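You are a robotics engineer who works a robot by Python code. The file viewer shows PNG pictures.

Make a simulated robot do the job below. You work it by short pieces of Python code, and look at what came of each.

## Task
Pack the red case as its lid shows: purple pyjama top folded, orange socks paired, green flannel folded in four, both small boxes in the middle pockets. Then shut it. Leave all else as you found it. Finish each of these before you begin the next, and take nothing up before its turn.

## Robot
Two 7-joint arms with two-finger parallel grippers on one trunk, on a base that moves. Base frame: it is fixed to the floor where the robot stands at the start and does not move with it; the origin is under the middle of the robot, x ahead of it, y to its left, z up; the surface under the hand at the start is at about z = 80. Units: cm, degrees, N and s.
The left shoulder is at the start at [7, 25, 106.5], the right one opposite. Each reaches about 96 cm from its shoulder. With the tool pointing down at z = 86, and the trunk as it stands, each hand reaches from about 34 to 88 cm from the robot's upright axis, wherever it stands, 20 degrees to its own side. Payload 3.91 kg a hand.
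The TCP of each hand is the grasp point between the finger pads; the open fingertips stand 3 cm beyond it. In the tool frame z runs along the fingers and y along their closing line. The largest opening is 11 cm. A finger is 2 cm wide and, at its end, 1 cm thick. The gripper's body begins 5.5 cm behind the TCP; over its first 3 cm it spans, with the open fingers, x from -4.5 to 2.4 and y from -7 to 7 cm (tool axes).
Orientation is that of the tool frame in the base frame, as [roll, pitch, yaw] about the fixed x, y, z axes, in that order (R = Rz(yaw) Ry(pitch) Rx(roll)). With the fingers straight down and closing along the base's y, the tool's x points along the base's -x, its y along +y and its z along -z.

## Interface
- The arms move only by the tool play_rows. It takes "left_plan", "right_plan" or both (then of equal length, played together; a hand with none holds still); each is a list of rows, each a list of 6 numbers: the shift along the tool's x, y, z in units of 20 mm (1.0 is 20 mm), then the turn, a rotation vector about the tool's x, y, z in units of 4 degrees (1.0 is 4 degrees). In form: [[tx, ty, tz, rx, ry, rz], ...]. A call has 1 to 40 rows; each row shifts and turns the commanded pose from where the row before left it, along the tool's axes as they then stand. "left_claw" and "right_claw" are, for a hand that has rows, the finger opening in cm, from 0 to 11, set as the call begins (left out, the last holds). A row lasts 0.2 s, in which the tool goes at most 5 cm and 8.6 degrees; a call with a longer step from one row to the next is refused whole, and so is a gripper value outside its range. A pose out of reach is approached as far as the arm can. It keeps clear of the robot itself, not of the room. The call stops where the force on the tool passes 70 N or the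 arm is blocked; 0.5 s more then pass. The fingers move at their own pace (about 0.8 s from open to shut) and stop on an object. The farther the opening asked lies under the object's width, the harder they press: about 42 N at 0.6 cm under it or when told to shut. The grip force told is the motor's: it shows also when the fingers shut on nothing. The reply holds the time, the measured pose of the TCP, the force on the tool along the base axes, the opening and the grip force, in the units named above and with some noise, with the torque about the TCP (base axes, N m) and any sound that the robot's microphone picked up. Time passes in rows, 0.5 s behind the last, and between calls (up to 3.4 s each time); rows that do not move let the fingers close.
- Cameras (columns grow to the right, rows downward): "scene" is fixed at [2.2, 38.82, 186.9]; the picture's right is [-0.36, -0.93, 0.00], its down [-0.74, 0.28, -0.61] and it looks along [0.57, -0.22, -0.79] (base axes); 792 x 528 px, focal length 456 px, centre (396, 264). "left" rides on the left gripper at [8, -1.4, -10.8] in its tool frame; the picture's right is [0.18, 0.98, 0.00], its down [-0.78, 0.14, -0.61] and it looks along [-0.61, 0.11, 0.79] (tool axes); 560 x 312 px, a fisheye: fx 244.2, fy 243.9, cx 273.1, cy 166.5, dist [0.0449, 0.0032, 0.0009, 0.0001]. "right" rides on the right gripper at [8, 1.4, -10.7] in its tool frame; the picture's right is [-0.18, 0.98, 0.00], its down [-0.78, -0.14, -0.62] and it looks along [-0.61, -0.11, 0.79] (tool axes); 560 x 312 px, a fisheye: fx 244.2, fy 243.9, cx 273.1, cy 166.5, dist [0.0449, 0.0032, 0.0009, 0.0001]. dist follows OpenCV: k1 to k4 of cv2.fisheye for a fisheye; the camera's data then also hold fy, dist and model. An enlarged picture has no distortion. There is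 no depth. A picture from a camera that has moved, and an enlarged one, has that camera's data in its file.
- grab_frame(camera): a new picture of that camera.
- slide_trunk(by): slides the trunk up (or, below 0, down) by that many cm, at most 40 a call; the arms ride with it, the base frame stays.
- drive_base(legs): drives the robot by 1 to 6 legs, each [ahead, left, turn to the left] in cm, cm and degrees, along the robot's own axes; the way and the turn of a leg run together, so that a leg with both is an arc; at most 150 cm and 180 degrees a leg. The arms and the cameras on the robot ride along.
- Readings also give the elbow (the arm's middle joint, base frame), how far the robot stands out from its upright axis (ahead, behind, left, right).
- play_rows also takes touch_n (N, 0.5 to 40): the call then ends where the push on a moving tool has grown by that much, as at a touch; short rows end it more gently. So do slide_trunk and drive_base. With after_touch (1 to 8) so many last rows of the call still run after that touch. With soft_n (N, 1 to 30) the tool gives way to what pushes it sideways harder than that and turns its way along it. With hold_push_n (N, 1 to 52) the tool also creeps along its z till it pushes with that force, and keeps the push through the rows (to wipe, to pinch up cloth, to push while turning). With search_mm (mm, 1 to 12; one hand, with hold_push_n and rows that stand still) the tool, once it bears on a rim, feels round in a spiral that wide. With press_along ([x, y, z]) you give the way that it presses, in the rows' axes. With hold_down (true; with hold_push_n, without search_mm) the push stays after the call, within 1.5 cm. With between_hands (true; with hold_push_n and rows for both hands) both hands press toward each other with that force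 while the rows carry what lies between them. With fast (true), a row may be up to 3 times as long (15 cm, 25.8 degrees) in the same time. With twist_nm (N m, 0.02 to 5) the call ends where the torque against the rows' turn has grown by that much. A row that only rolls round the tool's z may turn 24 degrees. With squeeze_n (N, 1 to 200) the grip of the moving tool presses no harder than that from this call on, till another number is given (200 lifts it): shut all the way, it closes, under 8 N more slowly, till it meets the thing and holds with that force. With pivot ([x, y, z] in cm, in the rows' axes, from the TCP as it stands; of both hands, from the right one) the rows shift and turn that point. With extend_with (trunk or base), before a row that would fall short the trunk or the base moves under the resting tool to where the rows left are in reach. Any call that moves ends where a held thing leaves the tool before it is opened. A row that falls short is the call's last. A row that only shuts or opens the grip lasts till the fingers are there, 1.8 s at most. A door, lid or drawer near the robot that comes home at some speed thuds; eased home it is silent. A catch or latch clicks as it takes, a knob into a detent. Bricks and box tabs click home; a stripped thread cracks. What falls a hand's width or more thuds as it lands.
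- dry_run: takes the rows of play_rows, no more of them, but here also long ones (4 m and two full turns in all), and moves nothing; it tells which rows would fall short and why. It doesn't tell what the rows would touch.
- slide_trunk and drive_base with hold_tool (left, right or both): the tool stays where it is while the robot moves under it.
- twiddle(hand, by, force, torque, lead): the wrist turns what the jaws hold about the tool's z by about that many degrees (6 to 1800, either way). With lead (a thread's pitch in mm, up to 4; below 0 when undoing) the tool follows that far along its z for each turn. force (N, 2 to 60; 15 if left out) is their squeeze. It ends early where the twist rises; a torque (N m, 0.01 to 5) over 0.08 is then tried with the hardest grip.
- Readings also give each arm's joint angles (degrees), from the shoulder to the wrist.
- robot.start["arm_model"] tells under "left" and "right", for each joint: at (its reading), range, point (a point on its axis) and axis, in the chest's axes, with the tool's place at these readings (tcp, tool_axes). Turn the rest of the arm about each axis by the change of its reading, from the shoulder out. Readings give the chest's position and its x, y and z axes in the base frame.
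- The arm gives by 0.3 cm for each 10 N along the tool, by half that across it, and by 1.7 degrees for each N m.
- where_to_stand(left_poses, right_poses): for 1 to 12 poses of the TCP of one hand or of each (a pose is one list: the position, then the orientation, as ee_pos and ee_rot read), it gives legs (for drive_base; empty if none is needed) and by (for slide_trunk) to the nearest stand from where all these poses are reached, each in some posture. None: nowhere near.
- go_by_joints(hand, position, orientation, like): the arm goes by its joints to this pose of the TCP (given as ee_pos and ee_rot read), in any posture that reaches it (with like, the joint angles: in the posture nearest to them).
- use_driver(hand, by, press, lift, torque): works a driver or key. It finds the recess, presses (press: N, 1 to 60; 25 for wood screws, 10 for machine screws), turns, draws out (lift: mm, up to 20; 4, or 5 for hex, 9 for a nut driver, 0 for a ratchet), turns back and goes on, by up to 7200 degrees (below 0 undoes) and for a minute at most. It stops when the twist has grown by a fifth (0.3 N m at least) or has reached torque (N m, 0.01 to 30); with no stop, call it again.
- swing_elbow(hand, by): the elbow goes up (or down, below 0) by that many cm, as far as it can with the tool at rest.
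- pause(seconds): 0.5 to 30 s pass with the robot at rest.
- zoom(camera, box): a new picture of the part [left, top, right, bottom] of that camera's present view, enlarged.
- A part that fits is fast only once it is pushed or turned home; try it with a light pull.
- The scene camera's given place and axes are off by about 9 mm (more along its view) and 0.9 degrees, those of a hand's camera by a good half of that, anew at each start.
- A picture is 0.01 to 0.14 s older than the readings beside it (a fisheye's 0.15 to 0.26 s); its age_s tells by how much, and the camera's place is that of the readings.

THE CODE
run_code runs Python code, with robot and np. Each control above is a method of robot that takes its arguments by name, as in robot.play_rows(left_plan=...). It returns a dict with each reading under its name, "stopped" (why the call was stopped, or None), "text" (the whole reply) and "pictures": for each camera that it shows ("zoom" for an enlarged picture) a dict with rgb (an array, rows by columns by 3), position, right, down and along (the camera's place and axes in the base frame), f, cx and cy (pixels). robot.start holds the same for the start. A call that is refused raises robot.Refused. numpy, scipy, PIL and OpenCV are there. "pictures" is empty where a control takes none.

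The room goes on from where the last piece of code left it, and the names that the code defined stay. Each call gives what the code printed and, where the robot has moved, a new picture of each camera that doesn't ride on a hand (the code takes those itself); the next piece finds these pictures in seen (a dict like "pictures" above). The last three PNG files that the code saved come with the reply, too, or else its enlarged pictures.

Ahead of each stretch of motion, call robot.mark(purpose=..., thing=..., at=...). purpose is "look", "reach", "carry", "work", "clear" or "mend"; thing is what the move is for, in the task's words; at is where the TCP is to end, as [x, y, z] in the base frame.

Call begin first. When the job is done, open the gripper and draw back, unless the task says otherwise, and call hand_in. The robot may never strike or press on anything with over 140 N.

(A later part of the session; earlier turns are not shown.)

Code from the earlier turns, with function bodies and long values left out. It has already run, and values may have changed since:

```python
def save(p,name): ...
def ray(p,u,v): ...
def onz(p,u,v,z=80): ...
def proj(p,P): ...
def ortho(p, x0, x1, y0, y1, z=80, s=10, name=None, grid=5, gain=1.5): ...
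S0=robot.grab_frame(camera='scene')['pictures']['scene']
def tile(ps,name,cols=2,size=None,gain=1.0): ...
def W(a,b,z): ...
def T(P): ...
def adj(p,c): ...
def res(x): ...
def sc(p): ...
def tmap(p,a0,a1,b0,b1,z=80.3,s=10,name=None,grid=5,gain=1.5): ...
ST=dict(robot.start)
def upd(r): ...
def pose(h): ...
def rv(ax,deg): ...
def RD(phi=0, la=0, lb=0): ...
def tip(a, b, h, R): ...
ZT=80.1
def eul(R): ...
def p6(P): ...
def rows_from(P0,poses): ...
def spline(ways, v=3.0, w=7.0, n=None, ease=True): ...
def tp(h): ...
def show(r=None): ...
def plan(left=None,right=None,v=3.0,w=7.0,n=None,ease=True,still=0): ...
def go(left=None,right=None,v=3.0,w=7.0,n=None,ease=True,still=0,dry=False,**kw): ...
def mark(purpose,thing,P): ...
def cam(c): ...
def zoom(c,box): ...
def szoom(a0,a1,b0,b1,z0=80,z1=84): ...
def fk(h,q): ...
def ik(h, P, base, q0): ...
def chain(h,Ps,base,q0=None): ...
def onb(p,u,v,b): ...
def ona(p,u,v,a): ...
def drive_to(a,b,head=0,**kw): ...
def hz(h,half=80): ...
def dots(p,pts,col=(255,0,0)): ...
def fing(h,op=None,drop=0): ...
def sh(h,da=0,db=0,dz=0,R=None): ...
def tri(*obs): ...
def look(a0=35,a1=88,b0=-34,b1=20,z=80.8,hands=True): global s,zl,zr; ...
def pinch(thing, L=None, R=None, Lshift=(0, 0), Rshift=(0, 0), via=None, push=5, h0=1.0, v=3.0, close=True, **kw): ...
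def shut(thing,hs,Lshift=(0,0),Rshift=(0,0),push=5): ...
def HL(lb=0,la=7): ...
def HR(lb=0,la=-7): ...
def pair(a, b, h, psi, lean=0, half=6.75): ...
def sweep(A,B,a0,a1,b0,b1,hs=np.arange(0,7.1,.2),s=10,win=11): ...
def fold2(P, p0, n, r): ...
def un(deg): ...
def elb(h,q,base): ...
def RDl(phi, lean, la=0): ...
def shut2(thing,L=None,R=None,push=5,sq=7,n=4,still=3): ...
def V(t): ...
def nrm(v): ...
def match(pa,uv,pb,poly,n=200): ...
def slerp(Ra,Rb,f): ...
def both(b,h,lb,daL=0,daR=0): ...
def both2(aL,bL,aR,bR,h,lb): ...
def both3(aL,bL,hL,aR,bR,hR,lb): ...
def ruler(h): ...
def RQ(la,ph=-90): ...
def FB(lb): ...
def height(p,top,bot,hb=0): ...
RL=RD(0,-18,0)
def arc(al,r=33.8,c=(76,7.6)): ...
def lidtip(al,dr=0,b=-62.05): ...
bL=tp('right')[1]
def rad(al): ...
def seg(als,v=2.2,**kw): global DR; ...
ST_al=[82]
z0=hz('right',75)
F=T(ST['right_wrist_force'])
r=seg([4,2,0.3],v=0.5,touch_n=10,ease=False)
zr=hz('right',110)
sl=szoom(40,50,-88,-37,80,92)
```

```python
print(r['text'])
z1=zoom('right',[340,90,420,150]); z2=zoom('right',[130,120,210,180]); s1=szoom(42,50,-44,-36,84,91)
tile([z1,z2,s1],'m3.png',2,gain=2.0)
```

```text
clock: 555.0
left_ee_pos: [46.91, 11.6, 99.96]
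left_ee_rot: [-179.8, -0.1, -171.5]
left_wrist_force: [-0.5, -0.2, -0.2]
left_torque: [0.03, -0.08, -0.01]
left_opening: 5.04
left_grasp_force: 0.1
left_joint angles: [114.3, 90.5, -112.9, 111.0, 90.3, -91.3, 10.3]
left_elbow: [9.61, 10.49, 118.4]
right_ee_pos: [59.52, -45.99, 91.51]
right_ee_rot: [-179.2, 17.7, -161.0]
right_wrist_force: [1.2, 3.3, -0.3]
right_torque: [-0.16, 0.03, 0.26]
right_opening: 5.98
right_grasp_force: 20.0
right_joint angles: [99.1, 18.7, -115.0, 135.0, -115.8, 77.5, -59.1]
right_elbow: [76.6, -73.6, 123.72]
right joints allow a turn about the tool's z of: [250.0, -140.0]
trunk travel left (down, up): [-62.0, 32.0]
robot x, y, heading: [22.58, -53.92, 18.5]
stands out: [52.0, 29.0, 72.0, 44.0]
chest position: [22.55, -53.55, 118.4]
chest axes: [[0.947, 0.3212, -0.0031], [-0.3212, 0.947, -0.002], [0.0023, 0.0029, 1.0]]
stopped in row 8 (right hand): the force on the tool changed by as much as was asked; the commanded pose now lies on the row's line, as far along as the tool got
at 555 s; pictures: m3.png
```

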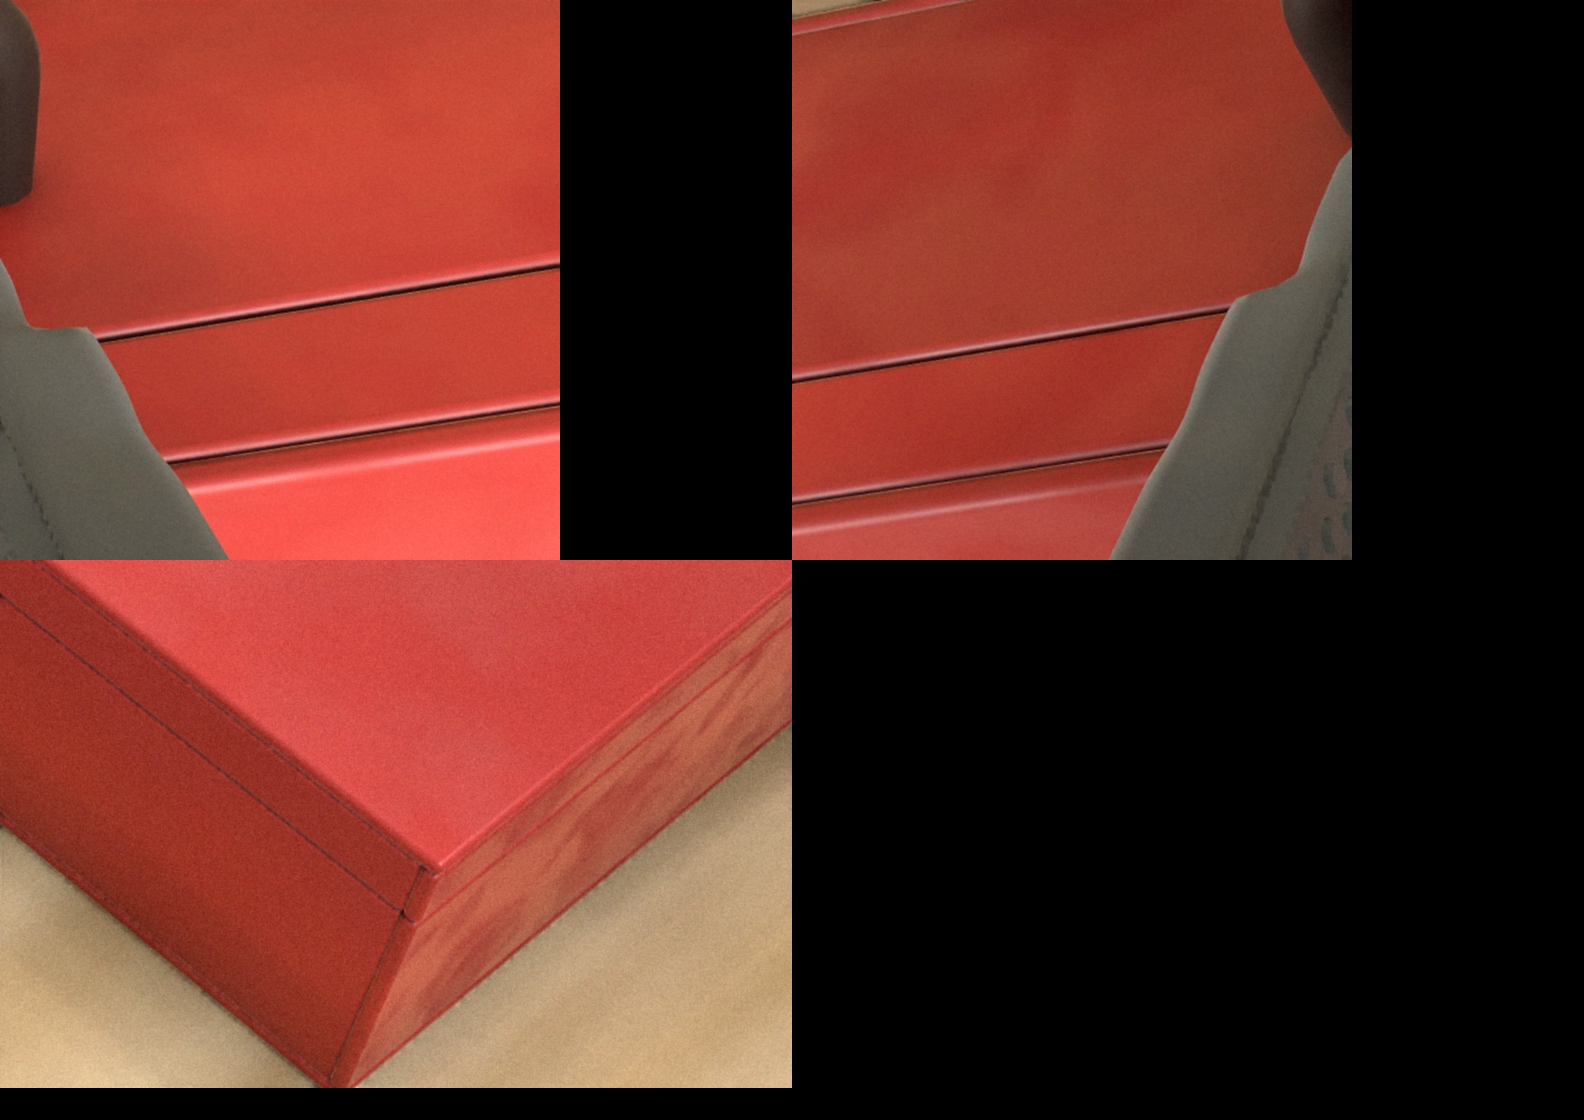

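```python
wr=[tip(41.6,-62.6,12.5,RL),tip(41,-72,22,RD(0,-8,0)),tip(42,-80,26,RD(-5,0,0))]
t=robot.dry_run(**plan(right=wr,v=3))['text']; print(t[:300])
mark('clear','lid of the red case',wr[-1])
r=upd(robot.play_rows(right_plan=[[0.]*6]*2,right_claw=8.5,squeeze_n=200))
if 'every row' in t: r=go(right=wr,v=3,still=1)
now=cam('scene'); s1=szoom(40,78,-90,-36,80,92)
tile([S0,now,s1,cam('right')],'m3.png',2,gain=1.3)
```

```text
every row is in reach
left tip(a,b,h) [48.15 -4.02 16.89] F [-0.47  0.16 -0.3 ] open 5.04 grip 0.2 q [ 114.   90. -113.  111.   90.  -91.   10.]
right tip(a,b,h) [ 42.09 -80.01  26.07] F [-0.12  0.57  0.2 ] open 8.47 grip 0.0 q [ 117.   58. -101.  136.  -71.   88.  -98.]
at 559 s; pictures: scene, m3.png
```

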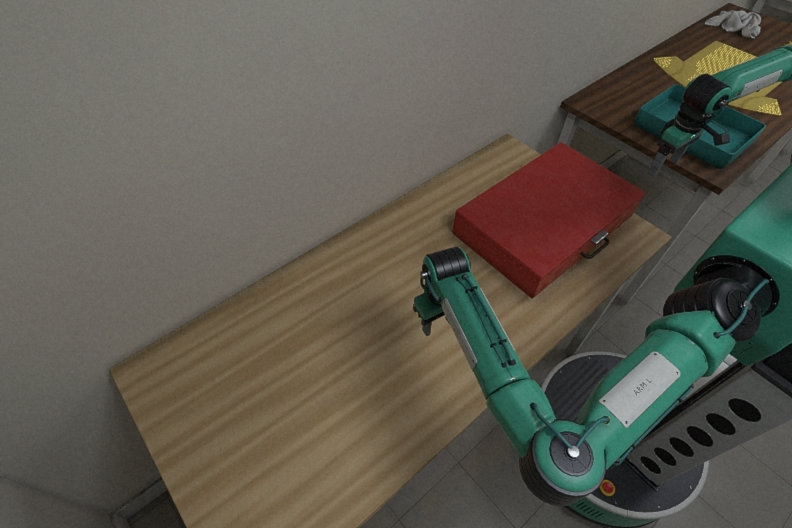

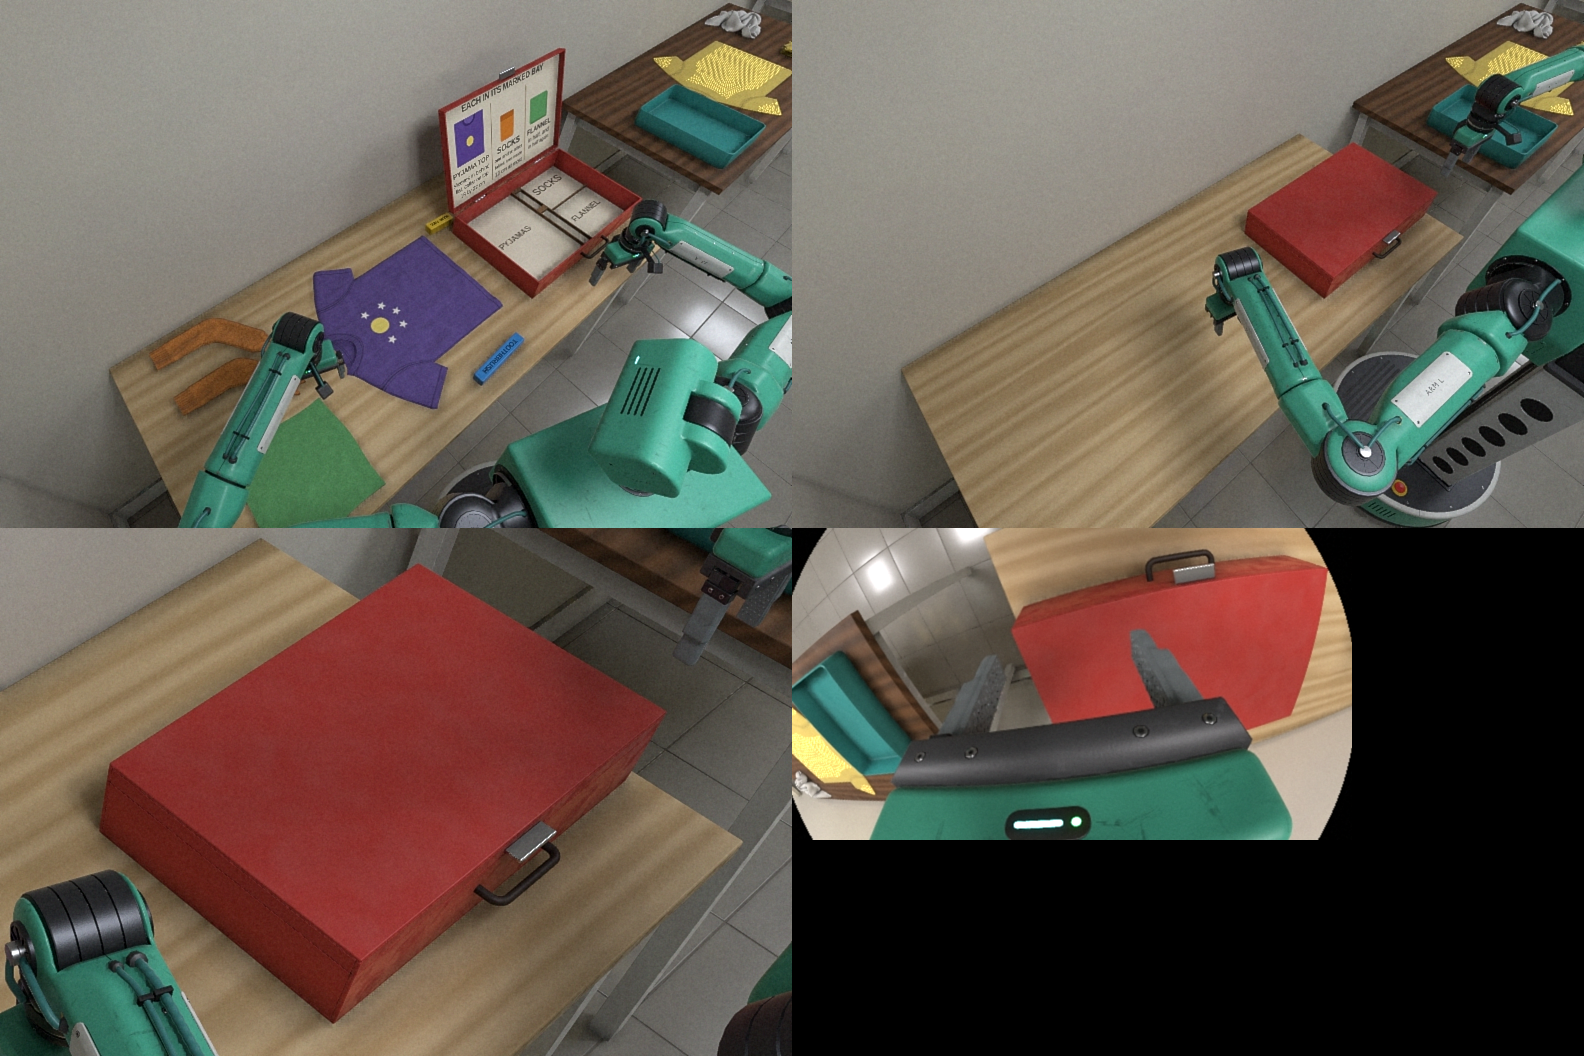

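Request:
hand_in()

```text
Handed in.
```

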